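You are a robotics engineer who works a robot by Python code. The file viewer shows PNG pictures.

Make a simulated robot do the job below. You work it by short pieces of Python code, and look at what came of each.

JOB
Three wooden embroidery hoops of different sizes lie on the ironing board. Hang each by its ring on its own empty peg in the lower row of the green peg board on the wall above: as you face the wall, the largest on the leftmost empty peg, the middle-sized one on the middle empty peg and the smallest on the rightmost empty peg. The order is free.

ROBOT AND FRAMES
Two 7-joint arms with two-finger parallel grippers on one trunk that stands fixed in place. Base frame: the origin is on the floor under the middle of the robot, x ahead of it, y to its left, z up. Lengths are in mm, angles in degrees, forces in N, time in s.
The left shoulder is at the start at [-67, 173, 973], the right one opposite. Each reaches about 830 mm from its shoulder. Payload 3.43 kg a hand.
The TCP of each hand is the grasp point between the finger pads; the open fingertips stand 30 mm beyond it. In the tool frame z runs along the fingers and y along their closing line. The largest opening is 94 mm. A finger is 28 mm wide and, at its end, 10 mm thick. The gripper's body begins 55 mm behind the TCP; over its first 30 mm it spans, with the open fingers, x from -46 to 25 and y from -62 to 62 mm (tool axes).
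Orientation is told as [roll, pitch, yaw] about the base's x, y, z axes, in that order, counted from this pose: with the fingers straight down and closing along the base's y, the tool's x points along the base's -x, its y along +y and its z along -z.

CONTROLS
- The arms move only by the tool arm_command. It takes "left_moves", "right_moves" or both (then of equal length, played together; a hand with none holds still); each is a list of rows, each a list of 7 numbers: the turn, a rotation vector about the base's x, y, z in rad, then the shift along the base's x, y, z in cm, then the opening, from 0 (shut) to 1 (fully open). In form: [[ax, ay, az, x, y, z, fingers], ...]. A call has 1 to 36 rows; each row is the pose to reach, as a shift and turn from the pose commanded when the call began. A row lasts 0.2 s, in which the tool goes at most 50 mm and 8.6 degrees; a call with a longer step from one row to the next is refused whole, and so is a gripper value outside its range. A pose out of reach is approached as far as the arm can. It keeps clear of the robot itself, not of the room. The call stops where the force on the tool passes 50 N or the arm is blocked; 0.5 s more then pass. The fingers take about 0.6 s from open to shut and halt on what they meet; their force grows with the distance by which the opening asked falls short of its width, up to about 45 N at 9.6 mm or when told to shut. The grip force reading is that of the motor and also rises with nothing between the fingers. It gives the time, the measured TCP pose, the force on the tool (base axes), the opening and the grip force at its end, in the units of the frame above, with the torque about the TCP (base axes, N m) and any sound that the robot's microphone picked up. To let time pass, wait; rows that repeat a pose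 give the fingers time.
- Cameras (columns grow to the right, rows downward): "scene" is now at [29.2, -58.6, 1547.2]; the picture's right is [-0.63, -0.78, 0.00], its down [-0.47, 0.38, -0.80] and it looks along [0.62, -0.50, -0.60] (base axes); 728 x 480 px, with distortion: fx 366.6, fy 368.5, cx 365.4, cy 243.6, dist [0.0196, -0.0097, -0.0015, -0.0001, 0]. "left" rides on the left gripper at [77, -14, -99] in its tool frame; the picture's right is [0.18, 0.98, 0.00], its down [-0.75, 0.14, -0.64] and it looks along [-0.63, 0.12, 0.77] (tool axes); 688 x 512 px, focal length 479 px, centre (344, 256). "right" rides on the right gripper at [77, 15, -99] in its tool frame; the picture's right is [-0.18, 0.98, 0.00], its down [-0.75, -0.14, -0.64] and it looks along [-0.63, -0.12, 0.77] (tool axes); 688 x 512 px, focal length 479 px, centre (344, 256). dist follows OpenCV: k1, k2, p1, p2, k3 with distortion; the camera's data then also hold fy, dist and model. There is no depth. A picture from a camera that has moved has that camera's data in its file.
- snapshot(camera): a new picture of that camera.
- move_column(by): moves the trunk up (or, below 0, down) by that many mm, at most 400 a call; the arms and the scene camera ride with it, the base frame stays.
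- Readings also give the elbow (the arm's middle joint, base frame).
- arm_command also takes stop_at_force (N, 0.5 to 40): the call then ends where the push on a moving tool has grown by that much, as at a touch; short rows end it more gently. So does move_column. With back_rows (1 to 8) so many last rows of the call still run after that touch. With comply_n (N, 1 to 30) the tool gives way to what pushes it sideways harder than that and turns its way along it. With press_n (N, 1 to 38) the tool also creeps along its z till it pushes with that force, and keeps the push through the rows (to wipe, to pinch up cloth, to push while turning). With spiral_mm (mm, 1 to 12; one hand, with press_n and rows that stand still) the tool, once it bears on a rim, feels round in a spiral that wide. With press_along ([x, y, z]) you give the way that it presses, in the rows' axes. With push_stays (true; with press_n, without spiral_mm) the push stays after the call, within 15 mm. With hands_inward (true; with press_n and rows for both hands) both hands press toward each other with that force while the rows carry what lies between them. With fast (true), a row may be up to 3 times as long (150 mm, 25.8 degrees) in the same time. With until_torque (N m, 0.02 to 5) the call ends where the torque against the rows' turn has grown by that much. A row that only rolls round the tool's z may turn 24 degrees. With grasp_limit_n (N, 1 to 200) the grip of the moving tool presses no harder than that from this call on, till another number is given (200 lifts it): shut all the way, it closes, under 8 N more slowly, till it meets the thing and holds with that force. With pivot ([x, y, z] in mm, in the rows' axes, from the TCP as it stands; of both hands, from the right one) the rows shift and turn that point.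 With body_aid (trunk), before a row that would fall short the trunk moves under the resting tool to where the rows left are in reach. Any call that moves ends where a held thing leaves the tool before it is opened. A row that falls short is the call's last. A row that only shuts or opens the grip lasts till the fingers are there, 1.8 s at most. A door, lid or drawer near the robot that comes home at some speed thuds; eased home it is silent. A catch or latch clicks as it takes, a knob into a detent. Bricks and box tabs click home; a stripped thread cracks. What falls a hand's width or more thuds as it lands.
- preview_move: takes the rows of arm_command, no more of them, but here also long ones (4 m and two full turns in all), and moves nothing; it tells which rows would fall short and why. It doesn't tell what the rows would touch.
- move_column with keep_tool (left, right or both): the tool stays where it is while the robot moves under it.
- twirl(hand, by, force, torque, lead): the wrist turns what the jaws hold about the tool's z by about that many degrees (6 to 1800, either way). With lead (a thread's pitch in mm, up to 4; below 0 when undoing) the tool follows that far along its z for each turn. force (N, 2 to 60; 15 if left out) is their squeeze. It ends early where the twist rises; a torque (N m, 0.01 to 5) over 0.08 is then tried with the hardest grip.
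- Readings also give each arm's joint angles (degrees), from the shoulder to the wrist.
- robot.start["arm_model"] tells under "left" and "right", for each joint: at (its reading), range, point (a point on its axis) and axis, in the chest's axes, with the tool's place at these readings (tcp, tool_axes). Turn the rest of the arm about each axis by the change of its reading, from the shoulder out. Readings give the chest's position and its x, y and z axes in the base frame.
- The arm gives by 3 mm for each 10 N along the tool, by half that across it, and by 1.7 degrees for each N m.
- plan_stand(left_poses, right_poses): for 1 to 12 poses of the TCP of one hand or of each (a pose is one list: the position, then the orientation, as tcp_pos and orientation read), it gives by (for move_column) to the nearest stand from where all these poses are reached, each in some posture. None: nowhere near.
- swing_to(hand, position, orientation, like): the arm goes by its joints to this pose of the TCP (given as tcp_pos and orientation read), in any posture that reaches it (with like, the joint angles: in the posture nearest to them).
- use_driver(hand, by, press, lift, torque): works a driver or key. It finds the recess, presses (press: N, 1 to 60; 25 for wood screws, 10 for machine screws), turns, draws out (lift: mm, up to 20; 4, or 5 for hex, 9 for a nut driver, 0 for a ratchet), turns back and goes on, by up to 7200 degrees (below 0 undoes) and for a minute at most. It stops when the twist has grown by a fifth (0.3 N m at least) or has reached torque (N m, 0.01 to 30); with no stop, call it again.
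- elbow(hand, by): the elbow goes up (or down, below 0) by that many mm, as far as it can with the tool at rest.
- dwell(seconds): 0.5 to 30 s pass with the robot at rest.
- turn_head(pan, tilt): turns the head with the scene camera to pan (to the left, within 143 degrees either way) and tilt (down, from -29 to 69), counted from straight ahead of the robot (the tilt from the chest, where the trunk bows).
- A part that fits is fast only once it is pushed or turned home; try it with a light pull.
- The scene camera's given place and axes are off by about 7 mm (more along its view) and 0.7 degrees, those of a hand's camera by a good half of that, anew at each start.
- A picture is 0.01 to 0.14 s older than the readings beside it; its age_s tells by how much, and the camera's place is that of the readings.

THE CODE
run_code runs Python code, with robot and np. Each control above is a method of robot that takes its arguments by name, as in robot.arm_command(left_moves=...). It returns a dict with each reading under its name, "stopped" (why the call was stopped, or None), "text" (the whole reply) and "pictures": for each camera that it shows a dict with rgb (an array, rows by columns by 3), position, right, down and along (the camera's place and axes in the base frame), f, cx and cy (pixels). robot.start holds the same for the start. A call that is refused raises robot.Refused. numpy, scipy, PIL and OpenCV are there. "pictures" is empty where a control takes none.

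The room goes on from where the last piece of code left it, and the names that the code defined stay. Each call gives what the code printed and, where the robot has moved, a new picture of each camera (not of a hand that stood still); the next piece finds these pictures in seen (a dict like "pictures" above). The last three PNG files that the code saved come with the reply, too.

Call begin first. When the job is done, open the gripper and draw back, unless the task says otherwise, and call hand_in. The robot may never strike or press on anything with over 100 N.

Request:
begin()

```text
The code runs in /workdir/runs/start0.
time_s: 0.0
left_tcp_pos: [297.9, 174.0, 1199.6]
left_orientation: [-0.1, 0.0, -0.1]
left_ft_force: [0.5, 0.5, -0.5]
left_torque: [-0.02, 0.0, 0.01]
left_width: 94.1
left_grasp_force: 0.1
left_joint angles: [-28.6, 5.9, 1.6, 63.2, -23.8, 111.0, 19.9]
left_elbow: [42.7, 249.9, 1270.8]
right_tcp_pos: [285.7, -172.8, 1200.7]
right_orientation: [0.1, 0.0, 0.0]
right_ft_force: [-0.2, 1.0, 0.1]
right_torque: [0.02, -0.01, -0.02]
right_width: 94.0
right_grasp_force: 0.1
right_joint angles: [15.2, 5.6, 52.3, 66.3, -28.3, 112.3, 25.1]
right_elbow: [41.0, -268.5, 1262.8]
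trunk travel left (down, up): [-252.0, 84.0]
chest position: [-98.3, -0.3, 978.7]
chest axes: [[0.9867, 0.0, -0.1624], [0.0, 1.0, 0.0], [0.1624, 0.0, 0.9867]]
head pan, tilt: [-38.8, 36.9]
at 0 s; pictures: scene, right, left
```

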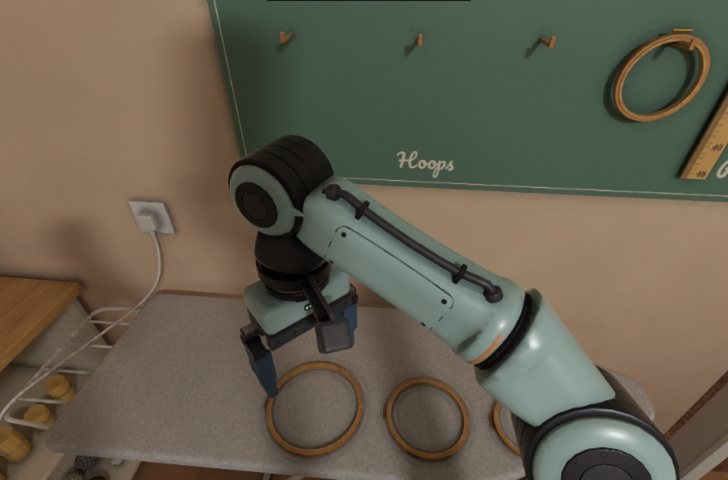

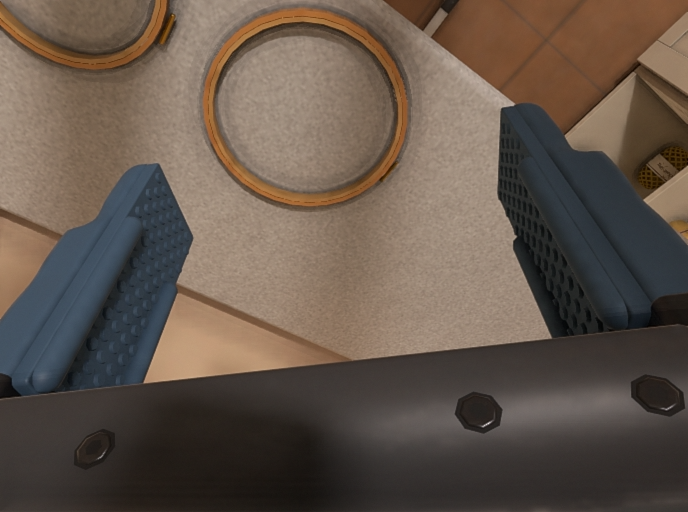

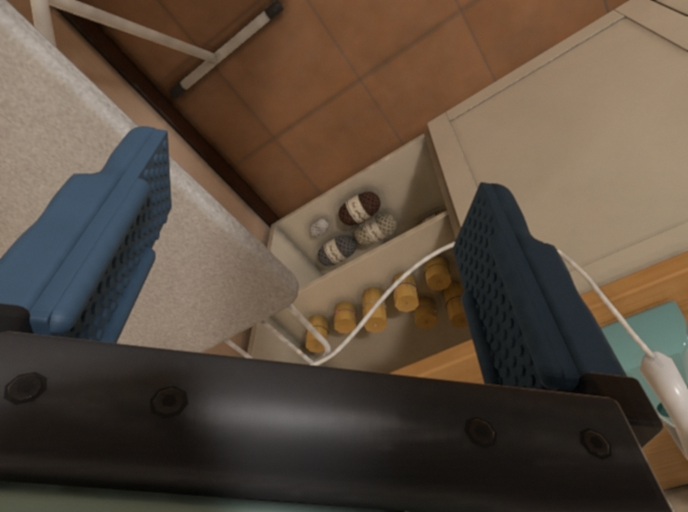

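```python
import numpy as np, json
s=robot.start
for k,v in s.items():
    if k=='pictures':
        for c,p in v.items():
            print(c,{kk:(vv if kk!='rgb' else vv.shape) for kk,vv in p.items()})
    elif k=='text': pass
    else: print(k,v)
from PIL import Image
im=Image.fromarray(s['pictures']['scene']['rgb']); im.resize((1456,960),Image.LANCZOS).save('a.png')
```

```text
stopped None
time_s 0.0
left_tcp_pos [297.9, 174.0, 1199.6]
left_orientation [-0.1, 0.0, -0.1]
left_ft_force [0.5, 0.5, -0.5]
left_torque [-0.02, 0.0, 0.01]
left_width 94.1
left_grasp_force 0.1
left_joint angles [-28.6, 5.9, 1.6, 63.2, -23.8, 111.0, 19.9]
left_elbow [42.7, 249.9, 1270.8]
right_tcp_pos [285.7, -172.8, 1200.7]
right_orientation [0.1, 0.0, 0.0]
right_ft_force [-0.2, 1.0, 0.1]
right_torque [0.02, -0.01, -0.02]
right_width 94.0
right_grasp_force 0.1
right_joint angles [15.2, 5.6, 52.3, 66.3, -28.3, 112.3, 25.1]
right_elbow [41.0, -268.5, 1262.8]
trunk travel left (down, up) [-252.0, 84.0]
chest position [-98.3, -0.3, 978.7]
chest axes [[0.9867, 0.0, -0.1624], [0.0, 1.0, 0.0], [0.1624, 0.0, 0.9867]]
head pan, tilt [-38.8, 36.9]
scene {'position': array([  29.2,  -58.6, 1547.2]), 'right': array([-0.6266, -0.7793,  0.    ]), 'down': array([-0.4681,  0.3764, -0.7995]), 'along': array([ 0.623 , -0.501 , -0.6007]), 'f': 366.6, 'cx': 365.4, 'cy': 243.6, 'fy': 368.5, 'dist': array([ 0.0196, -0.0097, -0.0015, -0.0001,  0.    ]), 'model': 'radial', 'age_s': 0.077, 'rgb': (480, 728, 3)}
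right {'position': array([ 208.3, -160. , 1298.9]), 'right': array([1.855e-01, 9.827e-01, 4.000e-04]), 'down': array([ 0.753 , -0.1424,  0.6425]), 'along': array([ 0.6314, -0.1189, -0.7663]), 'f': 479.3, 'cx': 344.0, 'cy': 256.0, 'age_s': 0.109, 'rgb': (512, 688, 3)}
left {'position': array([ 218.1,  157.6, 1300. ]), 'right': array([-1.849e-01,  9.828e-01,  3.000e-04]), 'down': array([0.7531, 0.1415, 0.6425]), 'along': array([ 0.6314,  0.119 , -0.7662]), 'f': 479.3, 'cx': 344.0, 'cy': 256.0, 'age_s': 0.106, 'rgb': (512, 688, 3)}
arm_model {'left': {'at': [-28.58, 5.89, 1.63, 63.17, -23.81, 111.02, 19.91], 'range': [[-129.0, 129.0], [-84.0, 118.0], [-147.0, 147.0], [2.0, 147.0], [-164.0, 164.0], [-115.0, 115.0], [-172.0, 172.0]], 'point': [[30.0, 119.2, -148.5], [30.0, 173.4, 0.0], [38.7, 202.0, 92.0], [89.6, 250.6, 309.4], [155.6, 237.8, 385.6], [319.0, 173.4, 486.0], [330.4, 173.4, 417.0]], 'axis': [[0.0, 0.3429, 0.9394], [0.4783, 0.8249, -0.3011], [-0.0901, -0.295, -0.9513], [0.503, 0.8109, -0.2991], [-0.8077, 0.3179, -0.4965], [0.3361, 0.9402, 0.0553], [-0.1624, 0.0, 0.9867]], 'slides': [False, False, False, False, False, False, False], 'tcp': [352.3, 173.4, 283.8], 'tool_axes': [[-0.9867, 0.0, -0.1624], [0.0, 1.0, 0.0], [0.1624, 0.0, -0.9867]]}, 'right': {'at': [15.16, 5.63, 52.31, 66.27, -28.26, 112.28, 25.12], 'range': [[-129.0, 129.0], [-84.0, 118.0], [-147.0, 147.0], [2.0, 147.0], [-164.0, 164.0], [-115.0, 115.0], [-172.0, 172.0]], 'point': [[30.0, -119.2, -148.5], [30.0, -173.4, 0.0], [39.2, -208.8, 89.6], [88.7, -270.3, 303.9], [153.3, -253.3, 380.5], [308.2, -174.0, 483.9], [319.5, -173.9, 414.8]], 'axis': [[0.0, 0.3429, -0.9394], [0.2615, 0.9067, 0.331], [0.0947, -0.3653, 0.9261], [-0.6002, 0.7212, 0.3459], [0.7652, 0.3918, 0.5109], [-0.4184, 0.9057, -0.068],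 [0.1628, 0.0012, -0.9867]], 'slides': [False, False, False, False, False, False, False], 'tcp': [341.5, -173.8, 281.6], 'tool_axes': [[-0.9867, 0.0007, -0.1628], [0.0005, 1.0, 0.0013], [0.1628, 0.0012, -0.9867]]}}
at 0 s; pictures: a.png
```

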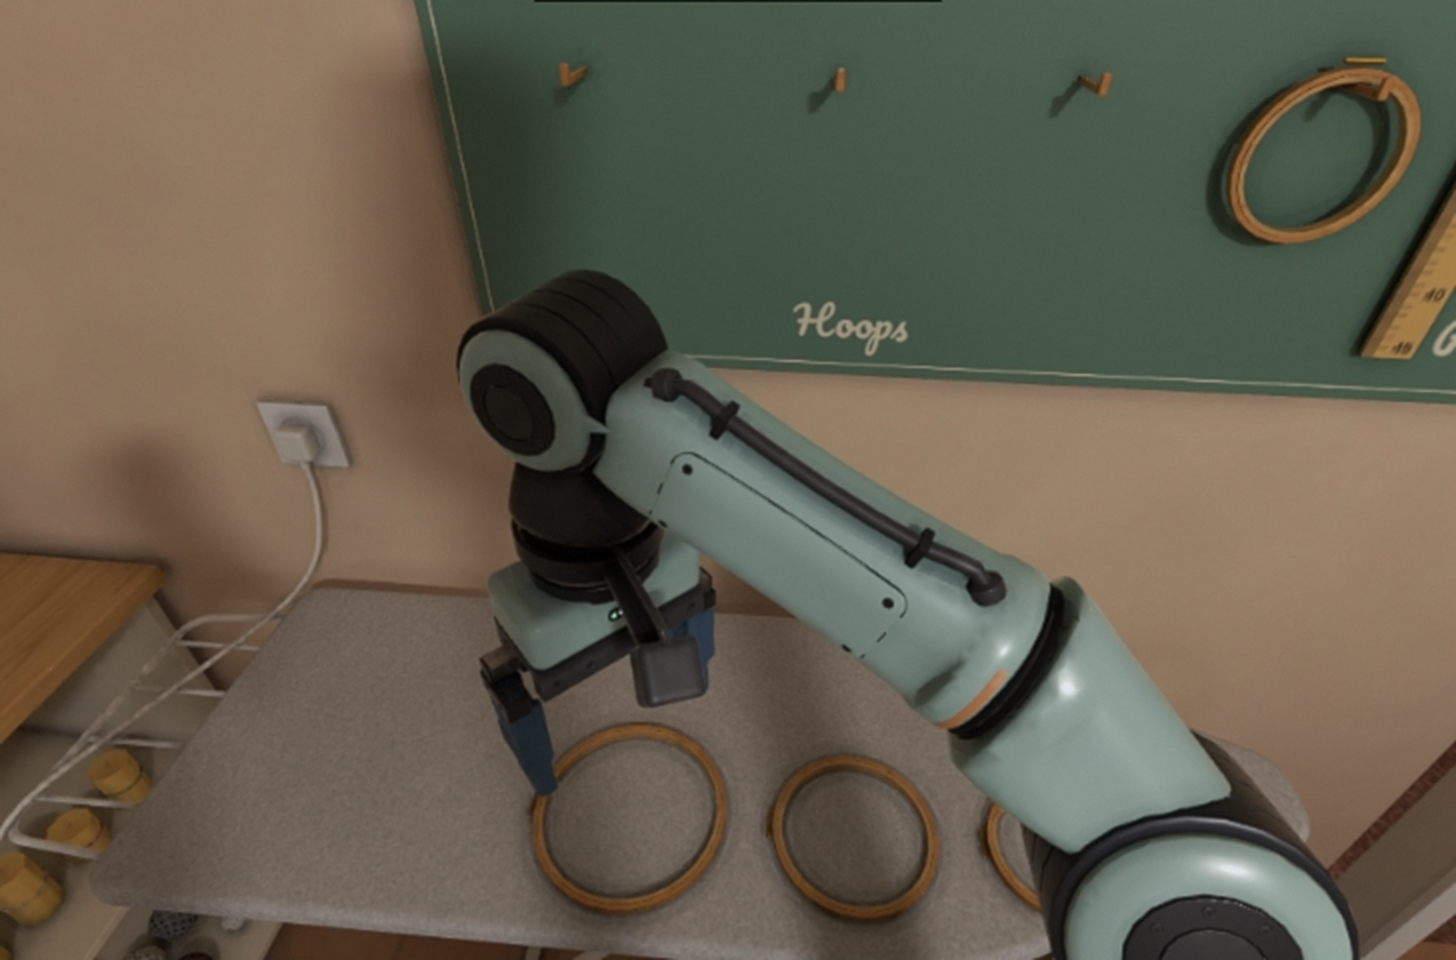

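```python
import cv2
from scipy.spatial.transform import Rotation as Rot
from PIL import Image
def ray(p,u,v):
    if 'dist' in p:
        K=np.array([[p['f'],0,p['cx']],[0,p.get('fy',p['f']),p['cy']],[0,0,1]])
        x,y=cv2.undistortPoints(np.array([[[u,v]]],float),K,np.array(p['dist']))[0,0]
    else:
        x=(u-p['cx'])/p['f']; y=(v-p['cy'])/p['f']
    d=np.array(p['along'])+x*np.array(p['right'])+y*np.array(p['down'])
    return np.array(p['position'],float), d/np.linalg.norm(d)
def proj(p,P):
    P=np.atleast_2d(np.array(P,float))-np.array(p['position'])
    c=np.stack([P@p['right'],P@p['down'],P@p['along']],1)
    if 'dist' in p:
        K=np.array([[p['f'],0,p['cx']],[0,p.get('fy',p['f']),p['cy']],[0,0,1]])
        return cv2.projectPoints(c,np.zeros(3),np.zeros(3),K,np.array(p['dist']))[0][:,0]
    return np.stack([p['cx']+p['f']*c[:,0]/c[:,2],p['cy']+p['f']*c[:,1]/c[:,2]],1)
def onz(p,u,v,z):
    o,d=ray(p,u,v); return o+d*(z-o[2])/d[2]
def tri(obs):
    A=np.zeros((3,3));b=np.zeros(3)
    rs=[ray(*o) for o in obs]
    for o,d in rs:
        M=np.eye(3)-np.outer(d,d);A+=M;b+=M@o
    P=np.linalg.solve(A,b)
    return P,[np.linalg.norm(np.cross(P-o,d)) for o,d in rs]
def save(p,name,box=None,sc=2):
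    im=Image.fromarray(p['rgb'])
    if box: im=im.crop(box)
    im.resize((int(im.width*sc),int(im.height*sc)),Image.LANCZOS).save(name)
def snap(c): return robot.snapshot(camera=c)['pictures'][c]
S0=robot.start['pictures']
r=robot.turn_head(pan=-45,tilt=5); print(r['text'])
A1=snap('scene'); save(A1,'a.png')
r=robot.turn_head(pan=-80,tilt=35)
A2=snap('scene'); save(A2,'b.png',sc=1.5)
r=robot.turn_head(pan=10,tilt=35)
A3=snap('scene'); save(A3,'c.png',sc=1.5)
r=robot.turn_head(pan=-40,tilt=25)
```

```text
time_s: 1.4
left_tcp_pos: [297.8, 174.0, 1199.6]
left_orientation: [-0.1, 0.0, -0.1]
left_ft_force: [0.2, -1.0, 0.3]
left_torque: [0.04, -0.03, 0.03]
left_width: 94.1
left_grasp_force: 0.0
left_joint angles: [-28.6, 5.9, 1.6, 63.2, -23.8, 111.0, 19.9]
left_elbow: [42.7, 249.9, 1270.8]
right_tcp_pos: [285.6, -172.8, 1200.7]
right_orientation: [0.1, 0.0, 0.0]
right_ft_force: [-0.8, 0.6, 0.4]
right_torque: [0.05, -0.02, 0.02]
right_width: 94.0
right_grasp_force: 0.1
right_joint angles: [15.2, 5.6, 52.3, 66.3, -28.3, 112.3, 25.1]
right_elbow: [41.0, -268.5, 1262.8]
trunk travel left (down, up): [-252.0, 84.0]
chest position: [-98.3, -0.3, 978.7]
chest axes: [[0.9867, 0.0, -0.1624], [0.0, 1.0, 0.0], [0.1624, 0.0, 0.9867]]
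head pan, tilt: [-44.9, 5.1]
at 6 s; pictures: scene, a.png, b.png, c.png
```

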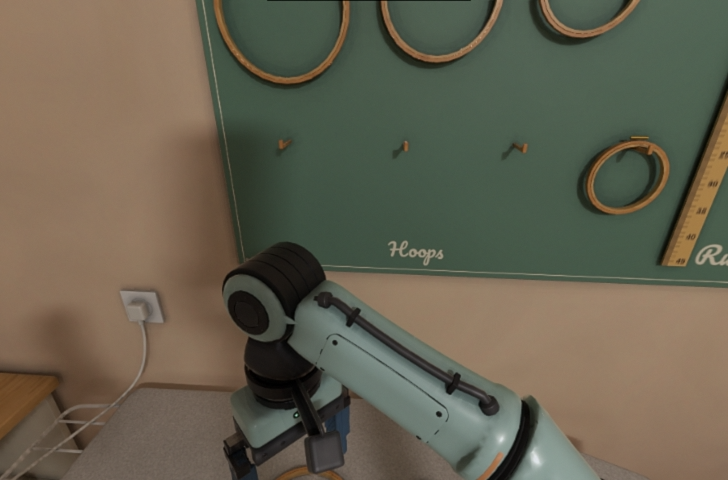

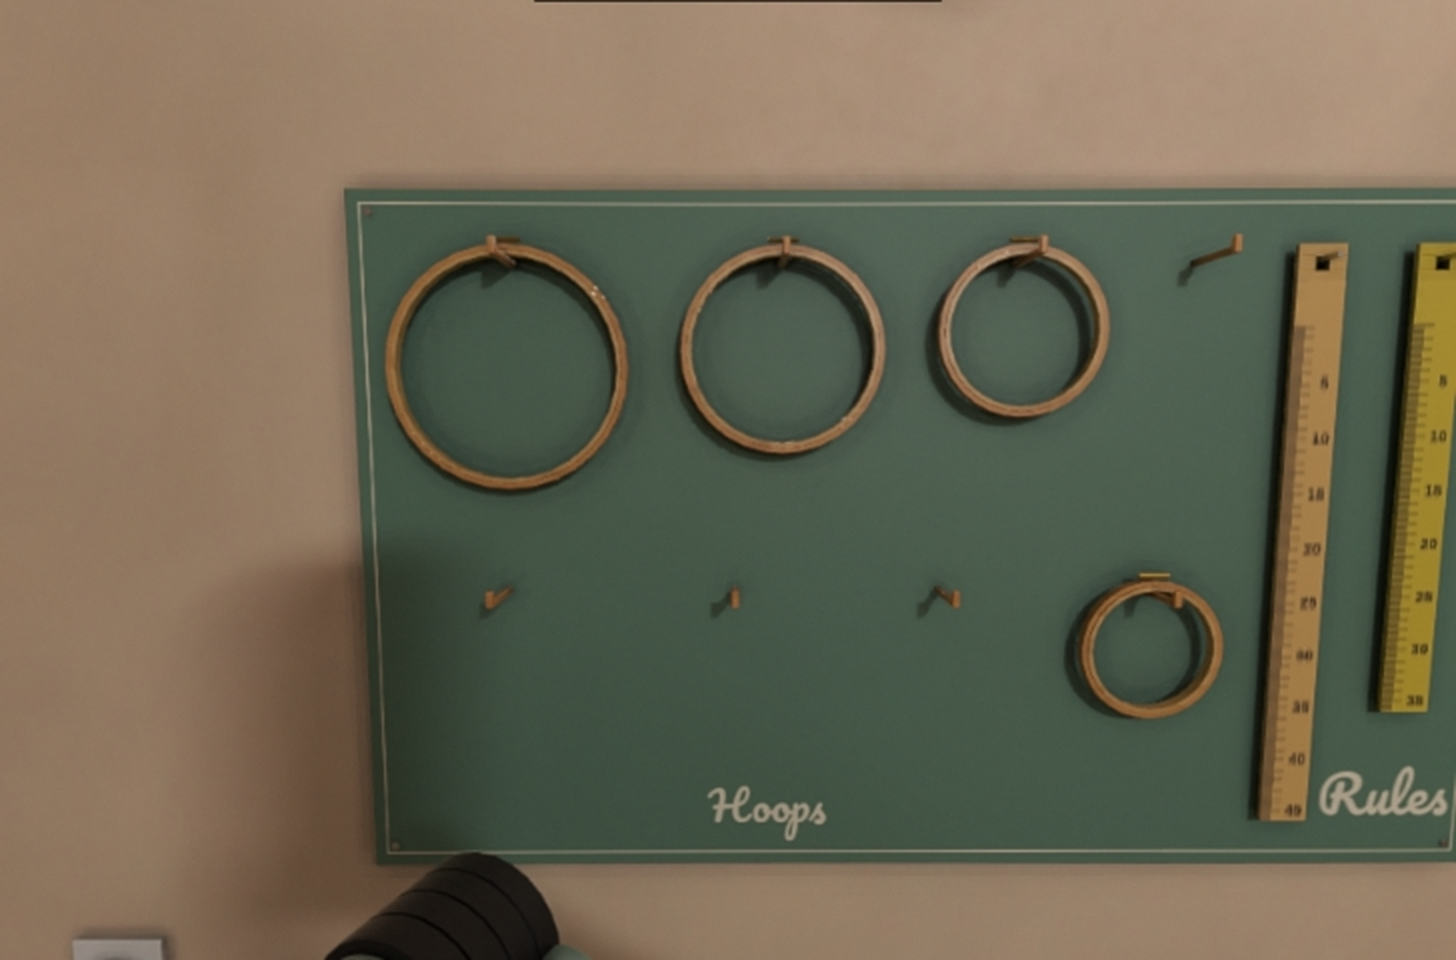

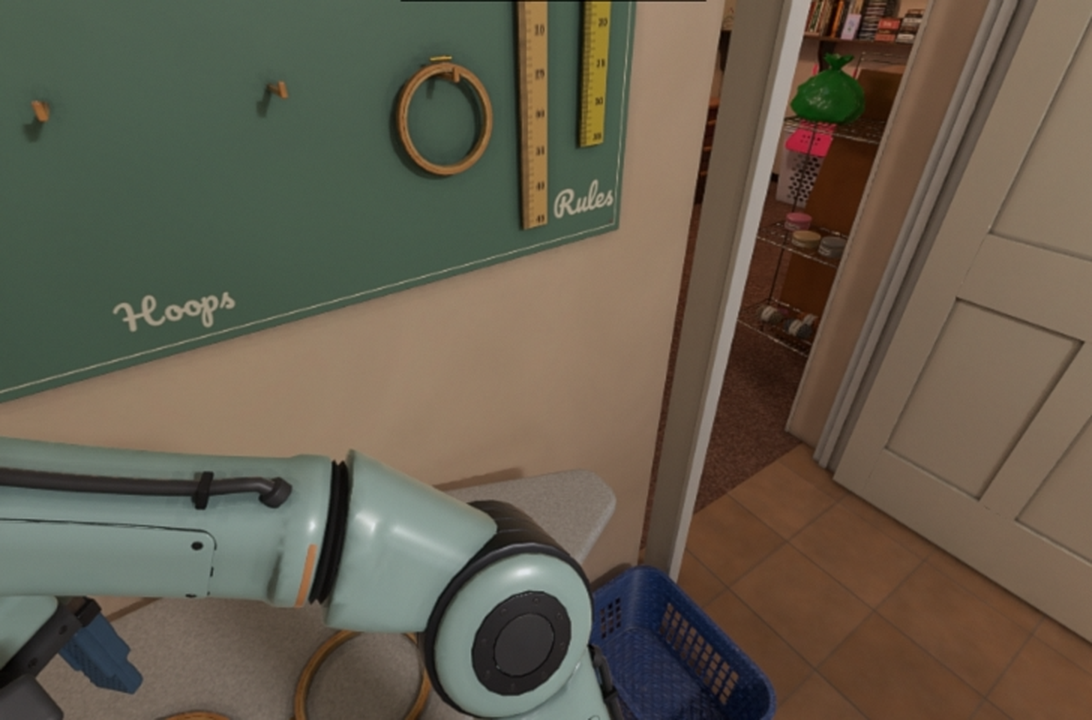

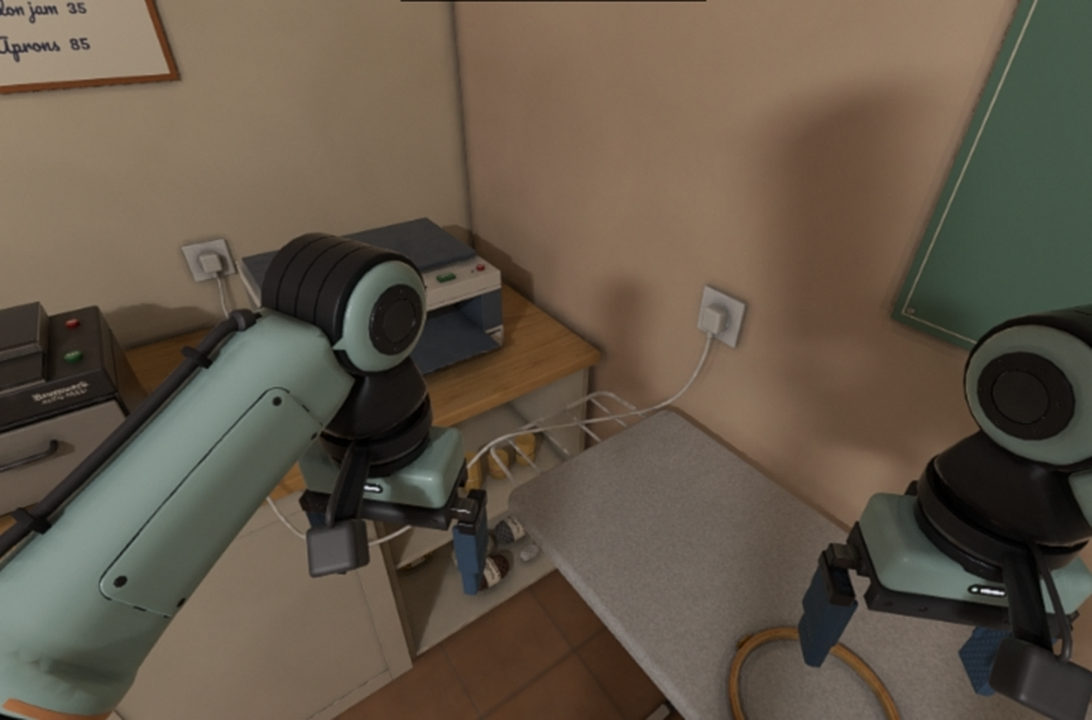

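```python
print(tri([(S0['scene'],315,408),(S0['right'],307,107)]))
for n,p in (('A1',A1),('A2',A2),('A3',A3)): print(n,p['position'],p['along'])
A4=seen['scene']
# pegs bases
print(tri([(A1,722/2*1.0+5,598/2),(A2,40/1.5,111/1.5),(S0['scene'],420,40)]))
print(tri([(A1,956/2,598/2),(A2,283/1.5,90/1.5),(S0['scene'],552,42)]))
print(tri([(A1,377/2,863/2),(A3,892/1.5,319/1.5)]))
for z in (800,850,900):
    print(z,[onz(S0['scene'],*uv,z).round() for uv in [(315,408),(427,418),(160,291),(370,308),(47,447)]])
```

```text
(array([ 381.9022017 , -223.30304643,  867.72201285]), [np.float64(4.674951218875554), np.float64(4.674951218875619)])
A1 [  27.1  -70.5 1602.3] [ 0.7054 -0.7032 -0.089 ]
A2 [ -27.2  -93.2 1550.2] [ 0.1429 -0.8062 -0.5741]
A3 [  49.5   16.4 1550.2] [ 0.8061  0.1415 -0.5746]
(array([ 417.13586276, -462.2767029 , 1467.55001148]), [np.float64(1.2412269018460789), np.float64(0.22628172072084526), np.float64(1.308915865725793)])
(array([ 299.00554289, -586.75973488, 1466.57159905]), [np.float64(0.46764432152327984), np.float64(0.42698081645175434), np.float64(0.2918586292303231)])
(array([ 668.28994959, -281.00009131, 1224.60614364]), [np.float64(0.8749601772896866), np.float64(0.8749601772897686)])
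800 [array([ 420., -236.,  800.]), array([ 256., -405.,  800.]), array([998., -78., 800.]), array([ 567., -508.,  800.]), array([680., 212., 800.])]
850 [array([ 394., -224.,  850.]), array([ 241., -382.,  850.]), array([933., -77., 850.]), array([ 531., -478.,  850.]), array([637., 194., 850.])]
900 [array([ 368., -212.,  900.]), array([ 226., -359.,  900.]), array([868., -75., 900.]), array([ 495., -448.,  900.]), array([593., 176., 900.])]
at 6 s; pictures: none, as the robot has not moved
```

```python
R0=np.diag([-1.,1,-1])
def o2R(o): return Rot.from_euler('xyz',o,degrees=True).as_matrix()@R0
def R2o(R): return Rot.from_matrix(R@R0).as_euler('xyz',degrees=True)
last=r
CMD={h:[np.array(r[h+'_tcp_pos'],float),o2R(r[h+'_orientation']),1.0] for h in ('left','right')}
def sync(h,r):
    CMD[h][0]=np.array(r[h+'_tcp_pos'],float); CMD[h][1]=o2R(r[h+'_orientation'])
def mkrows(h,P=None,R=None,g=None,step=35,astep=6.5,nmin=1,ease=True):
    p0,Rc,g0=CMD[h]
    P=p0 if P is None else np.array(P,float); R=Rc if R is None else R; g=g0 if g is None else g
    rv=Rot.from_matrix(R@Rc.T).as_rotvec(); d=P-p0
    n=int(max(nmin,np.ceil(np.linalg.norm(d)/step),np.ceil(np.degrees(np.linalg.norm(rv))/astep)))
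    if ease and n>=3:
        w=np.array([0.35,0.7]+[1]*(n-2)+[0.7,0.35]) 
    else: w=np.ones(n)
    ts=np.cumsum(w)/w.sum()
    return [list(map(float,[*(rv*t),*(d*t/10),g])) for t in ts],P,R,g
def brief(r,h):
    print(h,'t',r['time_s'],'pos',r[h+'_tcp_pos'],'ori',r[h+'_orientation'],'F',r[h+'_ft_force'],'T',r[h+'_torque'],'w',r[h+'_width'],'gf',r[h+'_grasp_force'],'q',r[h+'_joint angles'],'elb',r[h+'_elbow'],'stop',r['stopped'])
    known=('time_s','left_','right_','trunk travel','chest','head pan')
    ex=[l for l in r['text'].split('\n') if not l.startswith(known)]
    if ex: print('   ',ex)
def mv(h,P=None,R=None,g=None,step=35,astep=6.5,nmin=1,hold=0,ease=True,**kw):
    global last
    rows,P,R,g=mkrows(h,P,R,g,step,astep,nmin,ease)
    rows+= [rows[-1]]*hold
    r=robot.arm_command(**{h+'_moves':rows},**kw); last=r
    CMD[h]=[P,R,g]
    e=np.linalg.norm(np.array(r[h+'_tcp_pos'])-P); ea=np.degrees(Rot.from_matrix(o2R(r[h+'_orientation'])@R.T).magnitude())
    if r['stopped'] or e>4 or ea>2:
        print('!! off by',round(e,1),round(ea,1)); sync(h,r)
    brief(r,h); return r
def pv(h,P=None,R=None,g=None):
    rows,P,R,g=mkrows(h,P,R,g)
    r=robot.preview_move(**{h+'_moves':rows}); print(r['text']); return r
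pv('right',[330,-250,1120],o2R([0,0,30]))
pv('right',[220,-350,1120],o2R([0,0,30]))
pv('right',[120,-480,1120],o2R([0,0,30]))
```

```text
every row is in reach
every row is in reach
every row is in reach
at 6 s; pictures: scene
```

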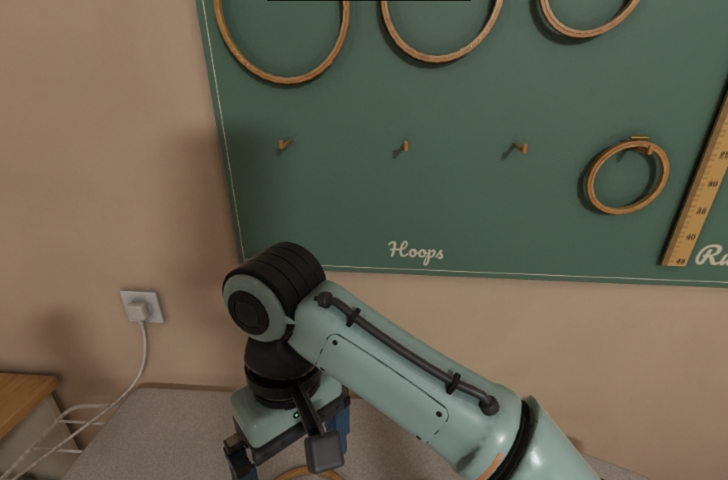

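```python
robot.turn_head(pan=-45,tilt=55)
V=[]
mv('right',[300,-240,1100],o2R([0,0,20])); V.append(snap('right'))
mv('right',[180,-390,1100],o2R([0,0,20])); V.append(snap('right'))
save(V[0],'a.png',sc=1.5); save(V[1],'b.png',sc=1.5)
mv('right',[60,-520,1100],o2R([0,0,20])); V.append(snap('right'))
```

```text
right t 9.4 pos [298.8, -241.2, 1099.7] ori [-0.2, -0.1, 19.7] F [-1.0, 0.0, 0.4] T [-0.01, -0.03, -0.02] w 94.0 gf 0.1 q [28.8, -3.2, 39.0, 87.2, -19.4, 89.2, -11.9] elb [1.1, -267.8, 1275.3] stop None
    ["right joints allow a turn about the tool's z of: [180.0, -160.0]"]
right t 11.5 pos [180.0, -390.6, 1100.1] ori [-0.2, -0.2, 19.7] F [0.1, 1.1, -0.3] T [0.01, -0.03, 0.05] w 94.0 gf 0.1 q [37.6, -20.5, 9.4, 96.3, -9.6, 85.6, -50.6] elb [-76.1, -229.9, 1291.6] stop None
    ["right joints allow a turn about the tool's z of: [270.0, -140.0]"]
right t 13.6 pos [58.3, -520.1, 1099.5] ori [-0.2, -0.1, 19.7] F [0.4, 1.3, 0.9] T [-0.01, 0.0, 0.02] w 94.0 gf 0.0 q [39.5, -17.6, -20.0, 87.9, -7.5, 86.3, -82.4] elb [-72.1, -250.0, 1287.7] stop None
    ["right joints allow a turn about the tool's z of: [270.0, -130.0]"]
at 14 s; pictures: scene, right, a.png, b.png
```

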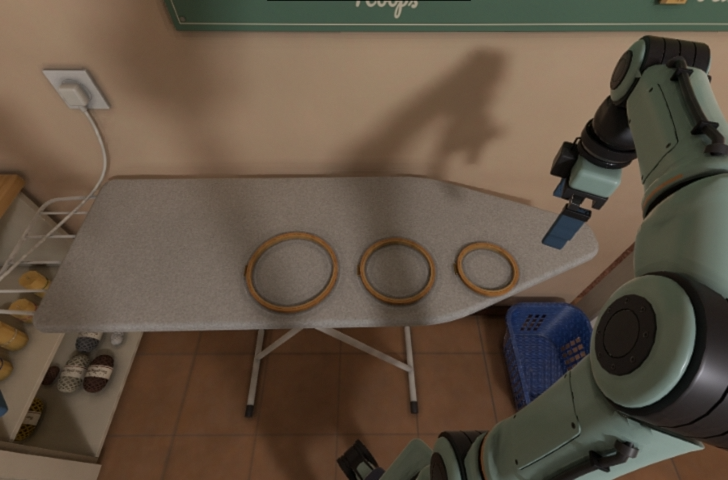

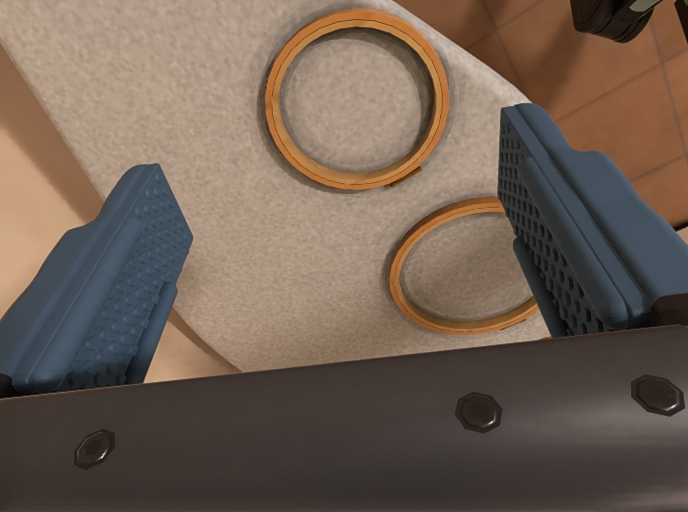

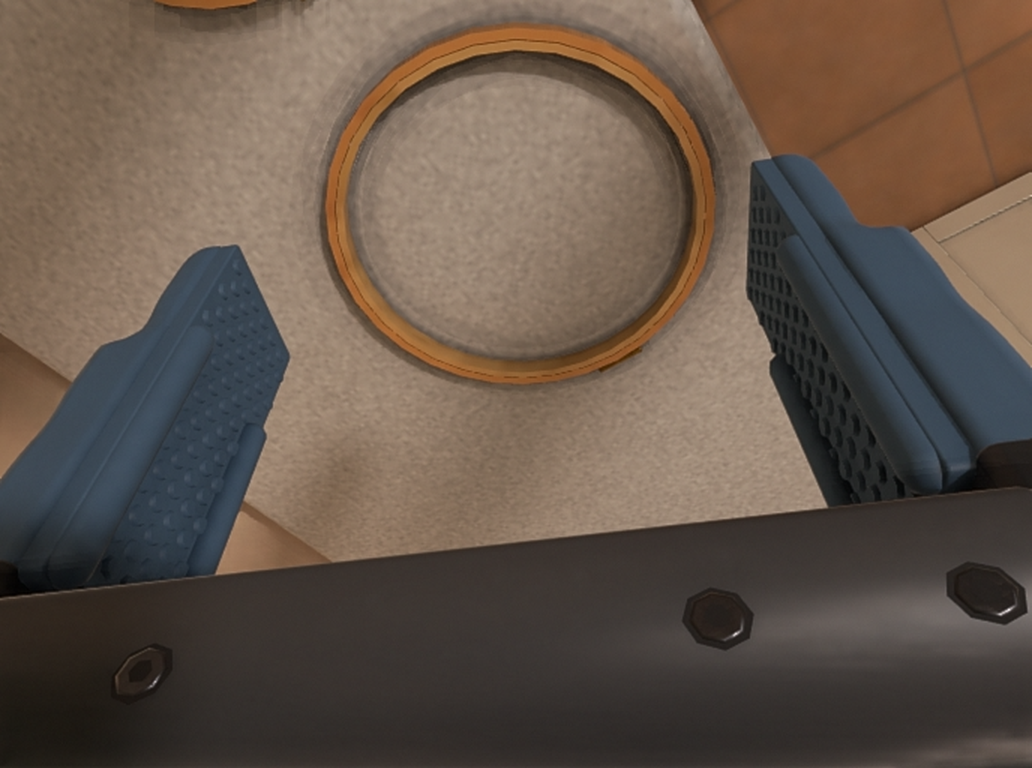

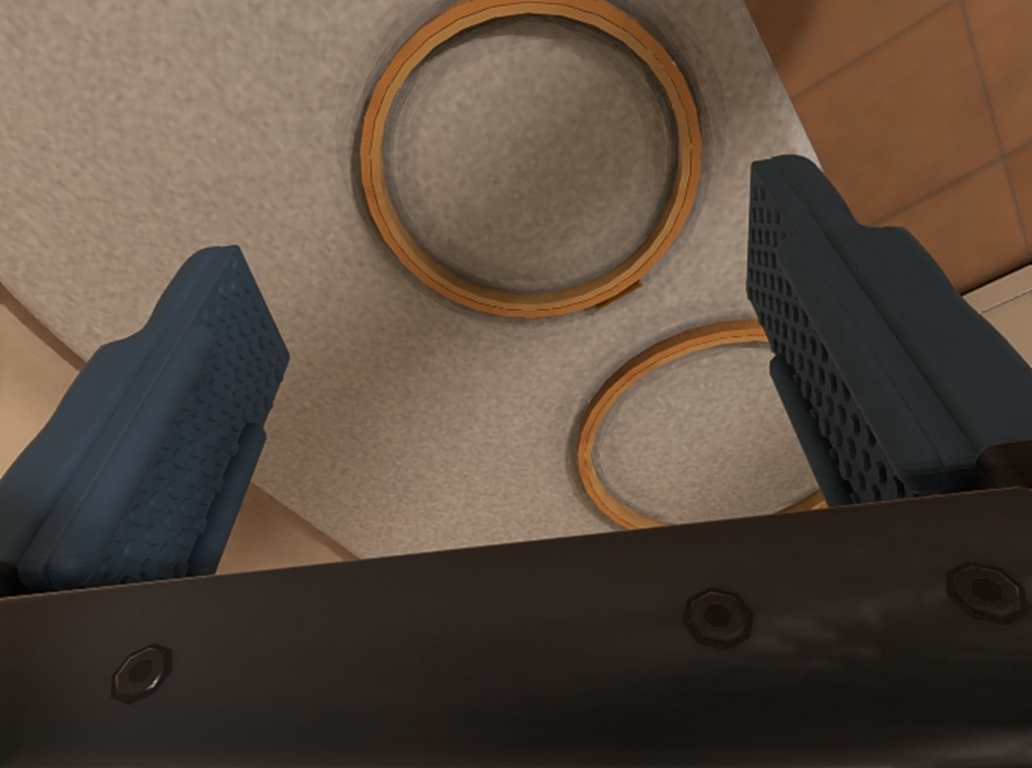

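```python
from scipy.optimize import least_squares
S1=seen['scene']
def omask(p):
    a=p['rgb'].astype(float); 
    return ((a[...,0]-a[...,2])/(a[...,0]+1)>0.45)&(a[...,0]>70)
def rays(p,uv):
    uv=np.array(uv,float)
    if 'dist' in p:
        K=np.array([[p['f'],0,p['cx']],[0,p.get('fy',p['f']),p['cy']],[0,0,1]])
        xy=cv2.undistortPoints(uv[:,None,:],K,np.array(p['dist']))[:,0]
    else: xy=(uv-[p['cx'],p['cy']])/p['f']
    d=p['along']+xy[:,:1]*p['right']+xy[:,1:]*p['down']
    return np.array(p['position'],float),d/np.linalg.norm(d,axis=1)[:,None]
def edges(p,C,R,z,w=14):
    # radial scan for the orange band
    a=p['rgb'].astype(np.float32); sc=(a[...,0]-a[...,2])/(a[...,0]+1)
    I=[];O=[]
    for th in np.radians(np.arange(0,360,4)):
        rr=np.arange(R-w-6,R+w+6,0.2)
        P=np.stack([C[0]+rr*np.cos(th),C[1]+rr*np.sin(th),rr*0+z],1)
        uv=proj(p,P).astype(np.float32)
        if uv.min()<1 or uv[:,0].max()>a.shape[1]-2 or uv[:,1].max()>a.shape[0]-2: continue
        s=cv2.remap(sc,uv[None,:,0].copy(),uv[None,:,1].copy(),cv2.INTER_LINEAR)[0]
        m=np.where(s>0.47)[0]
        if len(m)<15 or m[0]<3 or m[-1]>len(s)-4: continue
        if s[:3].min()<0.05 or s[-3:].min()<0.05: continue
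        I.append(uv[m[0]]);O.append(uv[m[-1]])
    return np.array(I),np.array(O)
def fit(views,C,R,z=868):
    E=[(p,*edges(p,C,R,z)) for p in views]
    E=[e for e in E if len(e[1])>10]
    def res(x):
        out=[]
        for p,I,O in E:
            for pts,f,Rr in ((I,np.maximum,x[3]),(O,np.minimum,x[4])):
                o,d=rays(p,pts); rs=[]
                for zz in (x[2],x[2]-x[5]):
                    Q=o+d*((zz-o[2])/d[:,2])[:,None]; rs.append(np.hypot(Q[:,0]-x[0],Q[:,1]-x[1]))
                out.append(f(*rs)-Rr)
        return np.concatenate(out)
    s=least_squares(res,[C[0],C[1],z,R-5,R+5,10],loss='soft_l1',f_scale=0.7)
    print([len(e[1]) for e in E],s.x.round(1),np.median(abs(s.fun)).round(2)); return s.x
for uv,pp in (((346,135),V[0]),((354,102),V[1]),((357,98),V[2])): print(onz(pp,*uv,868))
for uv in ((292,271),(398,270),(488,268)): print(onz(S1,*uv,868))
HL=fit([S0['right'],V[0],V[1]],[382,-222],86)
HM=fit([S0['right'],V[1],V[2]],[235,-372],72)
HS=fit([V[2],S1],[113,-500],58)
HL2=fit([S1,S0['right'],V[0],V[1]],[382,-222],86)
HM2=fit([S1,S0['right'],V[1],V[2]],[235,-372],72)
```

```text
[ 379.36821905 -228.07260258  868.        ]
[ 234.874241   -375.33277029  868.        ]
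[ 109.99019225 -503.9581334   868.        ]
[ 391.73873479 -221.18205983  868.        ]
[ 238.86539327 -377.55915061  868.        ]
[ 110.46244305 -512.8188051   868.        ]
[49, 45, 16] [ 382.8 -227.6  886.3   81.5   90.8   -7.3] 0.56
[26, 43, 18] [ 233.1 -376.7  893.6   65.6   75.5    5.4] 1.06
[66, 85] [ 113.1 -504.1  881.    52.4   62.5    5.3] 0.65
[66, 49, 45, 16] [ 388.2 -224.   879.9   81.8   92.3    6.1] 2.27
[90, 26, 43, 18] [ 238.6 -373.1  881.9   67.    76.3    8.9] 1.2
at 14 s; pictures: none, as the robot has not moved
```

```python
def wf(a):
    a=np.radians(a); return np.array([np.cos(a),np.sin(a),0]),np.array([-np.sin(a),np.cos(a),0])
n,l=wf(-45); Z=np.array([0,0,1.])
def W(d,s,z): return d*n+s*l+z*Z
def toW(P): P=np.array(P,float); return np.array([P@n,P@l,P[...,2]]).T
RH=np.stack([-Z,l,n],1); print(R2o(RH))
for P in ([417,-462,1467],[299,-587,1467],[668,-281,1224],[382,-226,880],[235,-376,880],[112,-505,880],CMD['right'][0],[-67,-173,973]): print(toW(P).round())
for s in (-200,-30,140):
    pv('right',W(500,s,1390),RH)
pv('right',W(630,55,1390),RH)
pv('right',W(630,-270,1410),RH)
```

```text
solution.py:74: UserWarning: Gimbal lock detected. Setting third angle to zero since it is not possible to uniquely determine all angles.
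[-45. -90.   0.]
[ 622.  -32. 1467.]
[ 626. -204. 1467.]
[ 671.  274. 1224.]
[430. 110. 880.]
[ 432. -100.  880.]
[ 436. -278.  880.]
[ 410. -325. 1100.]
[  75. -170.  973.]
every row is in reach
every row is in reach
every row is in reach
every row is in reach
every row is in reach
at 14 s; pictures: scene
```

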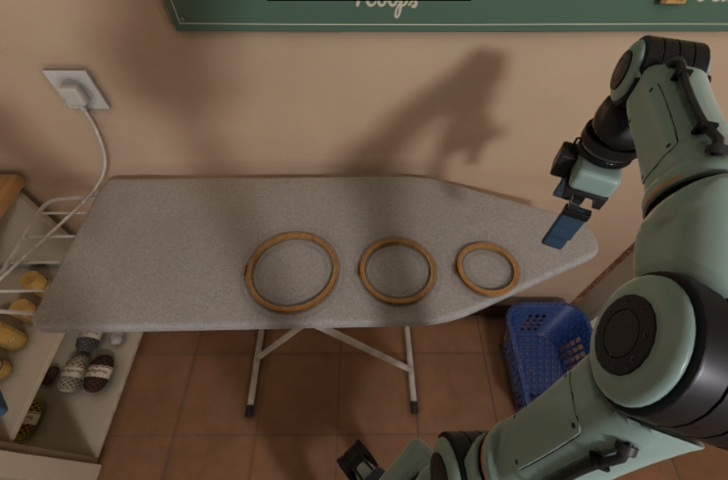

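```python
import warnings; warnings.filterwarnings('ignore')
robot.turn_head(pan=-45,tilt=20)
mv('right',W(480,-230,1380),RH,step=30,astep=5.5)
PV=[snap('right')]
```

```text
right t 20.0 pos [177.5, -503.0, 1380.5] ori [-118.3, -90.0, 73.1] F [-1.1, -0.5, -0.9] T [-0.03, 0.03, -0.01] w 94.0 gf 0.0 q [51.6, -41.7, 1.2, 99.1, 34.6, 14.1, -38.2] elb [-134.2, -127.2, 1287.3] stop None
    ["right joints allow a turn about the tool's z of: [240.0, -220.0]"]
at 20 s; pictures: scene, right
```

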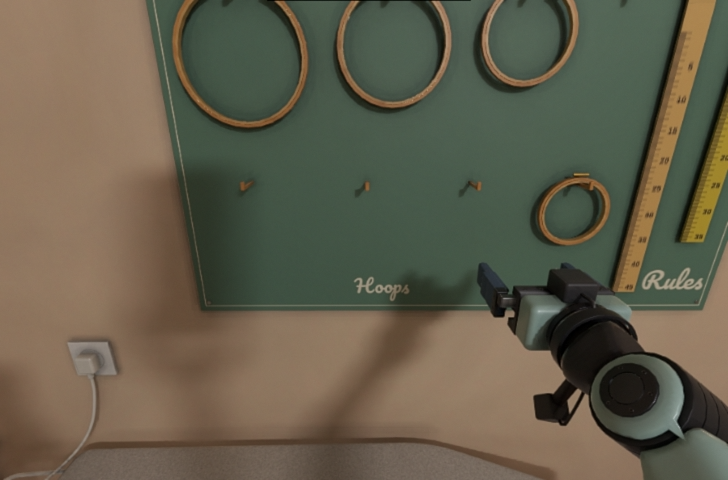

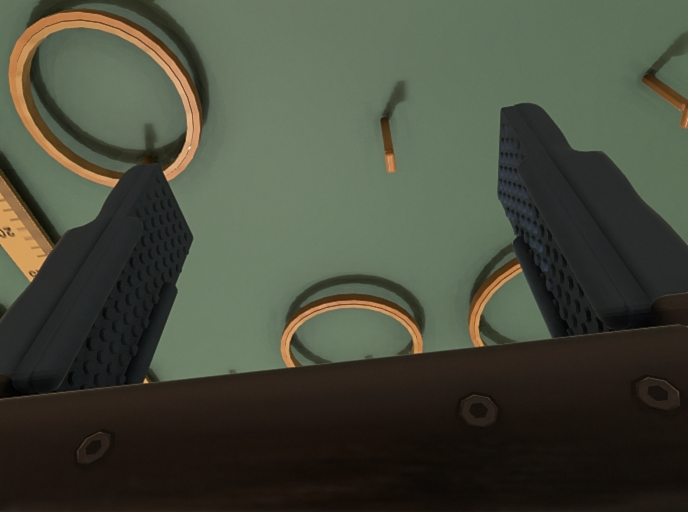

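```python
SV=[seen['scene']]
for s in (-120,-40,50,150):
    mv('right',W(490,s,1380),RH,step=30); PV.append(snap('right')); SV.append(snap('scene'))
def mosaic(ps,name,cols=2):
    ims=[p['rgb'] for p in ps]
    while len(ims)%cols: ims.append(ims[0]*0)
    Image.fromarray(np.vstack([np.hstack(ims[i:i+cols]) for i in range(0,len(ims),cols)])).save(name)
mosaic(PV[1:],'a.png')
```

```text
right t 22.6 pos [262.9, -433.7, 1378.1] ori [-116.8, -89.9, 71.6] F [0.6, 0.8, 0.7] T [-0.02, 0.01, -0.02] w 94.0 gf 0.1 q [64.9, -43.0, 21.6, 98.4, 5.8, 11.0, 1.9] elb [-86.6, -90.9, 1288.8] stop None
    ["right joints allow a turn about the tool's z of: [0.0, -240.0]"]
right t 25.0 pos [319.2, -377.4, 1380.8] ori [-126.1, -89.9, 81.0] F [-0.1, 0.2, -0.4] T [0.0, -0.01, 0.0] w 94.0 gf 0.0 q [66.6, -41.3, 36.0, 93.8, -39.8, 17.8, 50.4] elb [-72.2, -91.3, 1288.2] stop None
    ["right joints allow a turn about the tool's z of: [0.0, -240.0]"]
right t 27.0 pos [382.5, -312.6, 1379.0] ori [-107.6, -89.8, 62.6] F [0.1, -1.0, -0.3] T [0.0, 0.02, 0.01] w 94.0 gf 0.0 q [75.7, -39.2, 54.5, 84.3, -50.3, 28.8, 64.4] elb [-32.8, -87.3, 1283.2] stop None
    ["right joints allow a turn about the tool's z of: [0.0, -250.0]"]
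right t 28.6 pos [452.6, -240.8, 1378.3] ori [-103.0, -89.9, 57.9] F [0.3, 0.1, -0.1] T [-0.02, -0.05, 0.01] w 94.0 gf 0.0 q [94.7, -40.9, 75.4, 66.3, -44.6, 39.6, 63.6] elb [33.5, -70.0, 1265.5] stop None
    ["right joints allow a turn about the tool's z of: [160.0, -240.0]"]
at 29 s; pictures: scene, right, a.png
```

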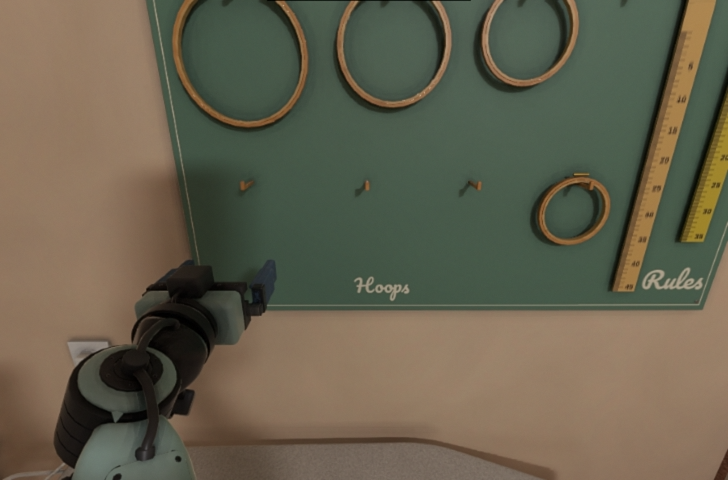

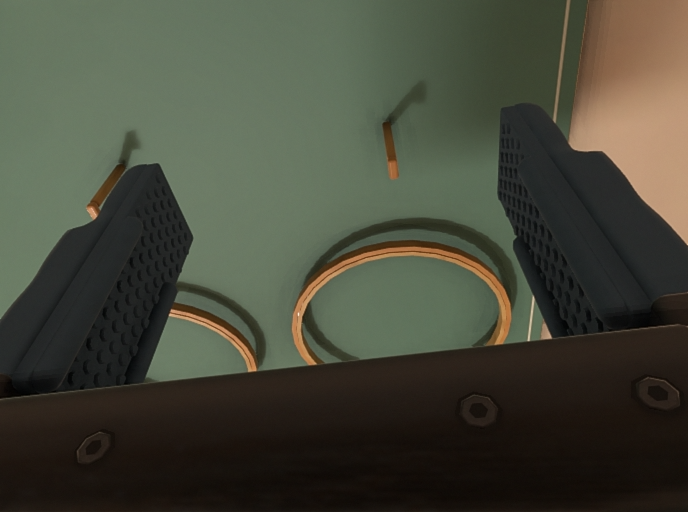

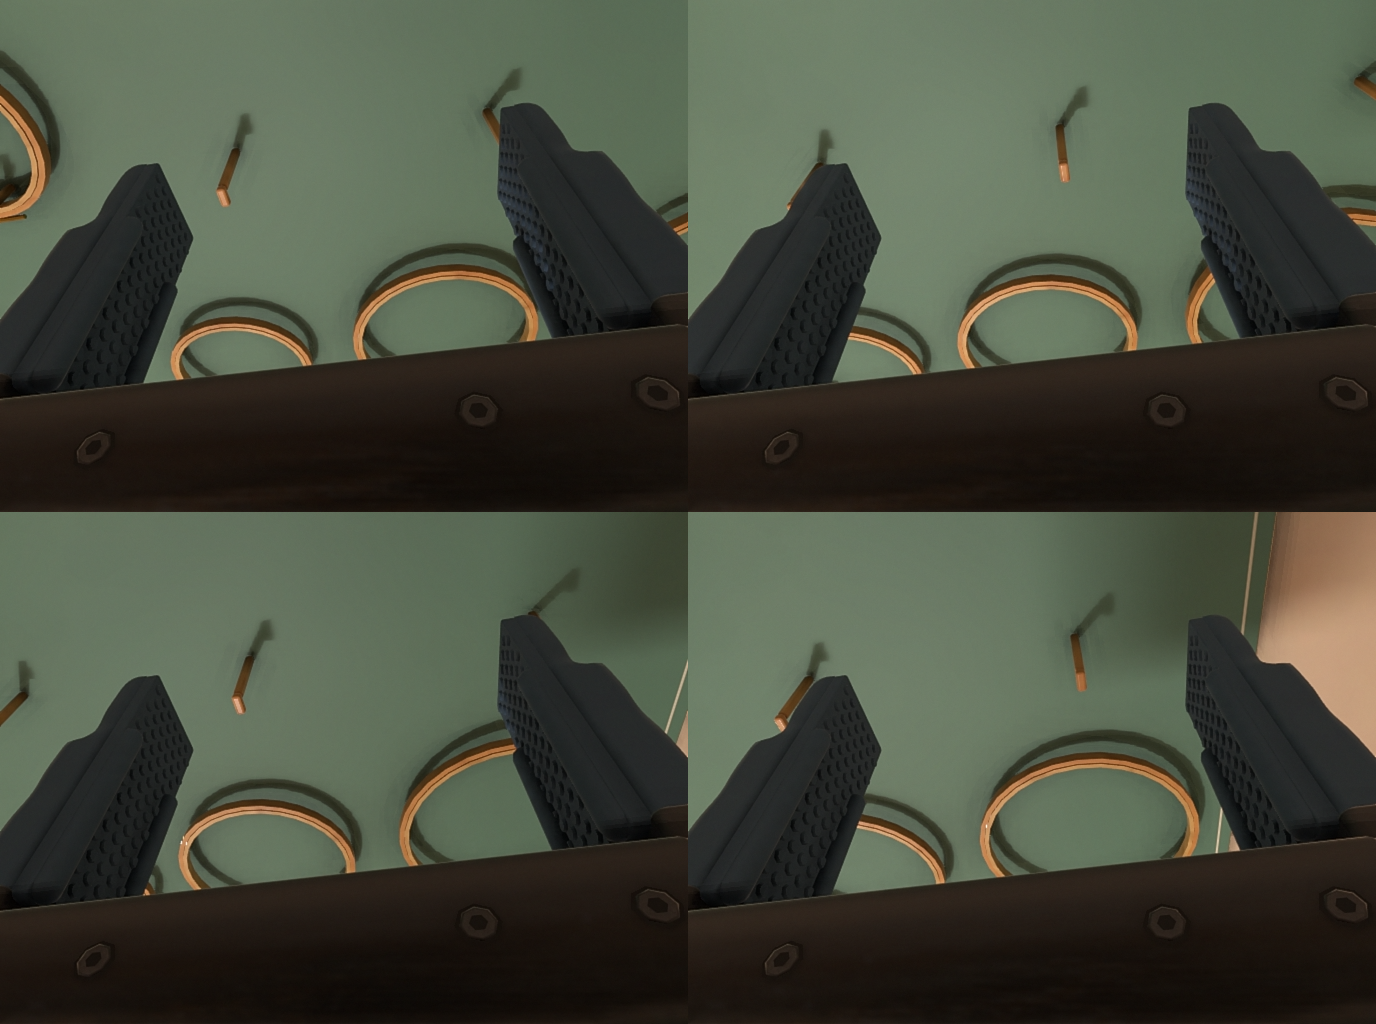

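```python
def crops(items,name,hw=45,sc=5,cols=3):
    ims=[]
    for p,u,v in items:
        im=Image.fromarray(p['rgb']).crop((u-hw,v-hw,u+hw,v+hw)).resize((2*hw*sc,2*hw*sc),Image.BICUBIC)
        ims.append(np.array(im)); print('origin',u-hw,v-hw)
    while len(ims)%cols: ims.append(ims[0]*0)
    Image.fromarray(np.vstack([np.hstack(ims[i:i+cols]) for i in range(0,len(ims),cols)])).save(name)
crops([(PV[0],390,145),(PV[1],230,175),(PV[2],375,155),(PV[3],245,175),(PV[4],390,150),(PV[4],110,195)],'a.png')
crops([(SV[-1],246,186),(SV[-1],366,186),(SV[-1],475,186),(SV[-1],585,186)],'b.png',hw=20,sc=10,cols=4)
for nm,o in dict(
 root3=[(PV[0],384,119),(PV[1],236,150),(PV[2],132,164),(PV[3],25,181)],
 root2=[(PV[0],647,76),(PV[1],487,110),(PV[2],372,126),(PV[3],250,145),(PV[4],121,166)],
 root1=[(PV[2],670,80),(PV[3],533,101),(PV[4],387,124)],
 tip3=[(PV[0],392,171),(PV[1],226,205)],
 tip2=[(PV[2],378,181),(PV[3],241,201)],
).items():
    P,e=tri(o); print(nm,toW(P).round(1),np.round(e,1))
```

```text
origin 345 100
origin 185 130
origin 330 110
origin 200 130
origin 345 105
origin 65 150
origin 226 166
origin 346 166
origin 455 166
origin 565 166
root3 [ 712.1 -215.2 1449.6] [3.3 0.5 1.7 1.6]
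root2 [ 711.2  -34.5 1450.9] [3.9 1.3 0.8 1.3 3.1]
root1 [ 714.8  167.1 1454.3] [1.4 1.  1.5]
tip3 [ 655.2 -215.1 1461.7] [1.6 1.6]
tip2 [ 653.5  -34.3 1460.2] [0. 0.]
at 29 s; pictures: a.png, b.png
```

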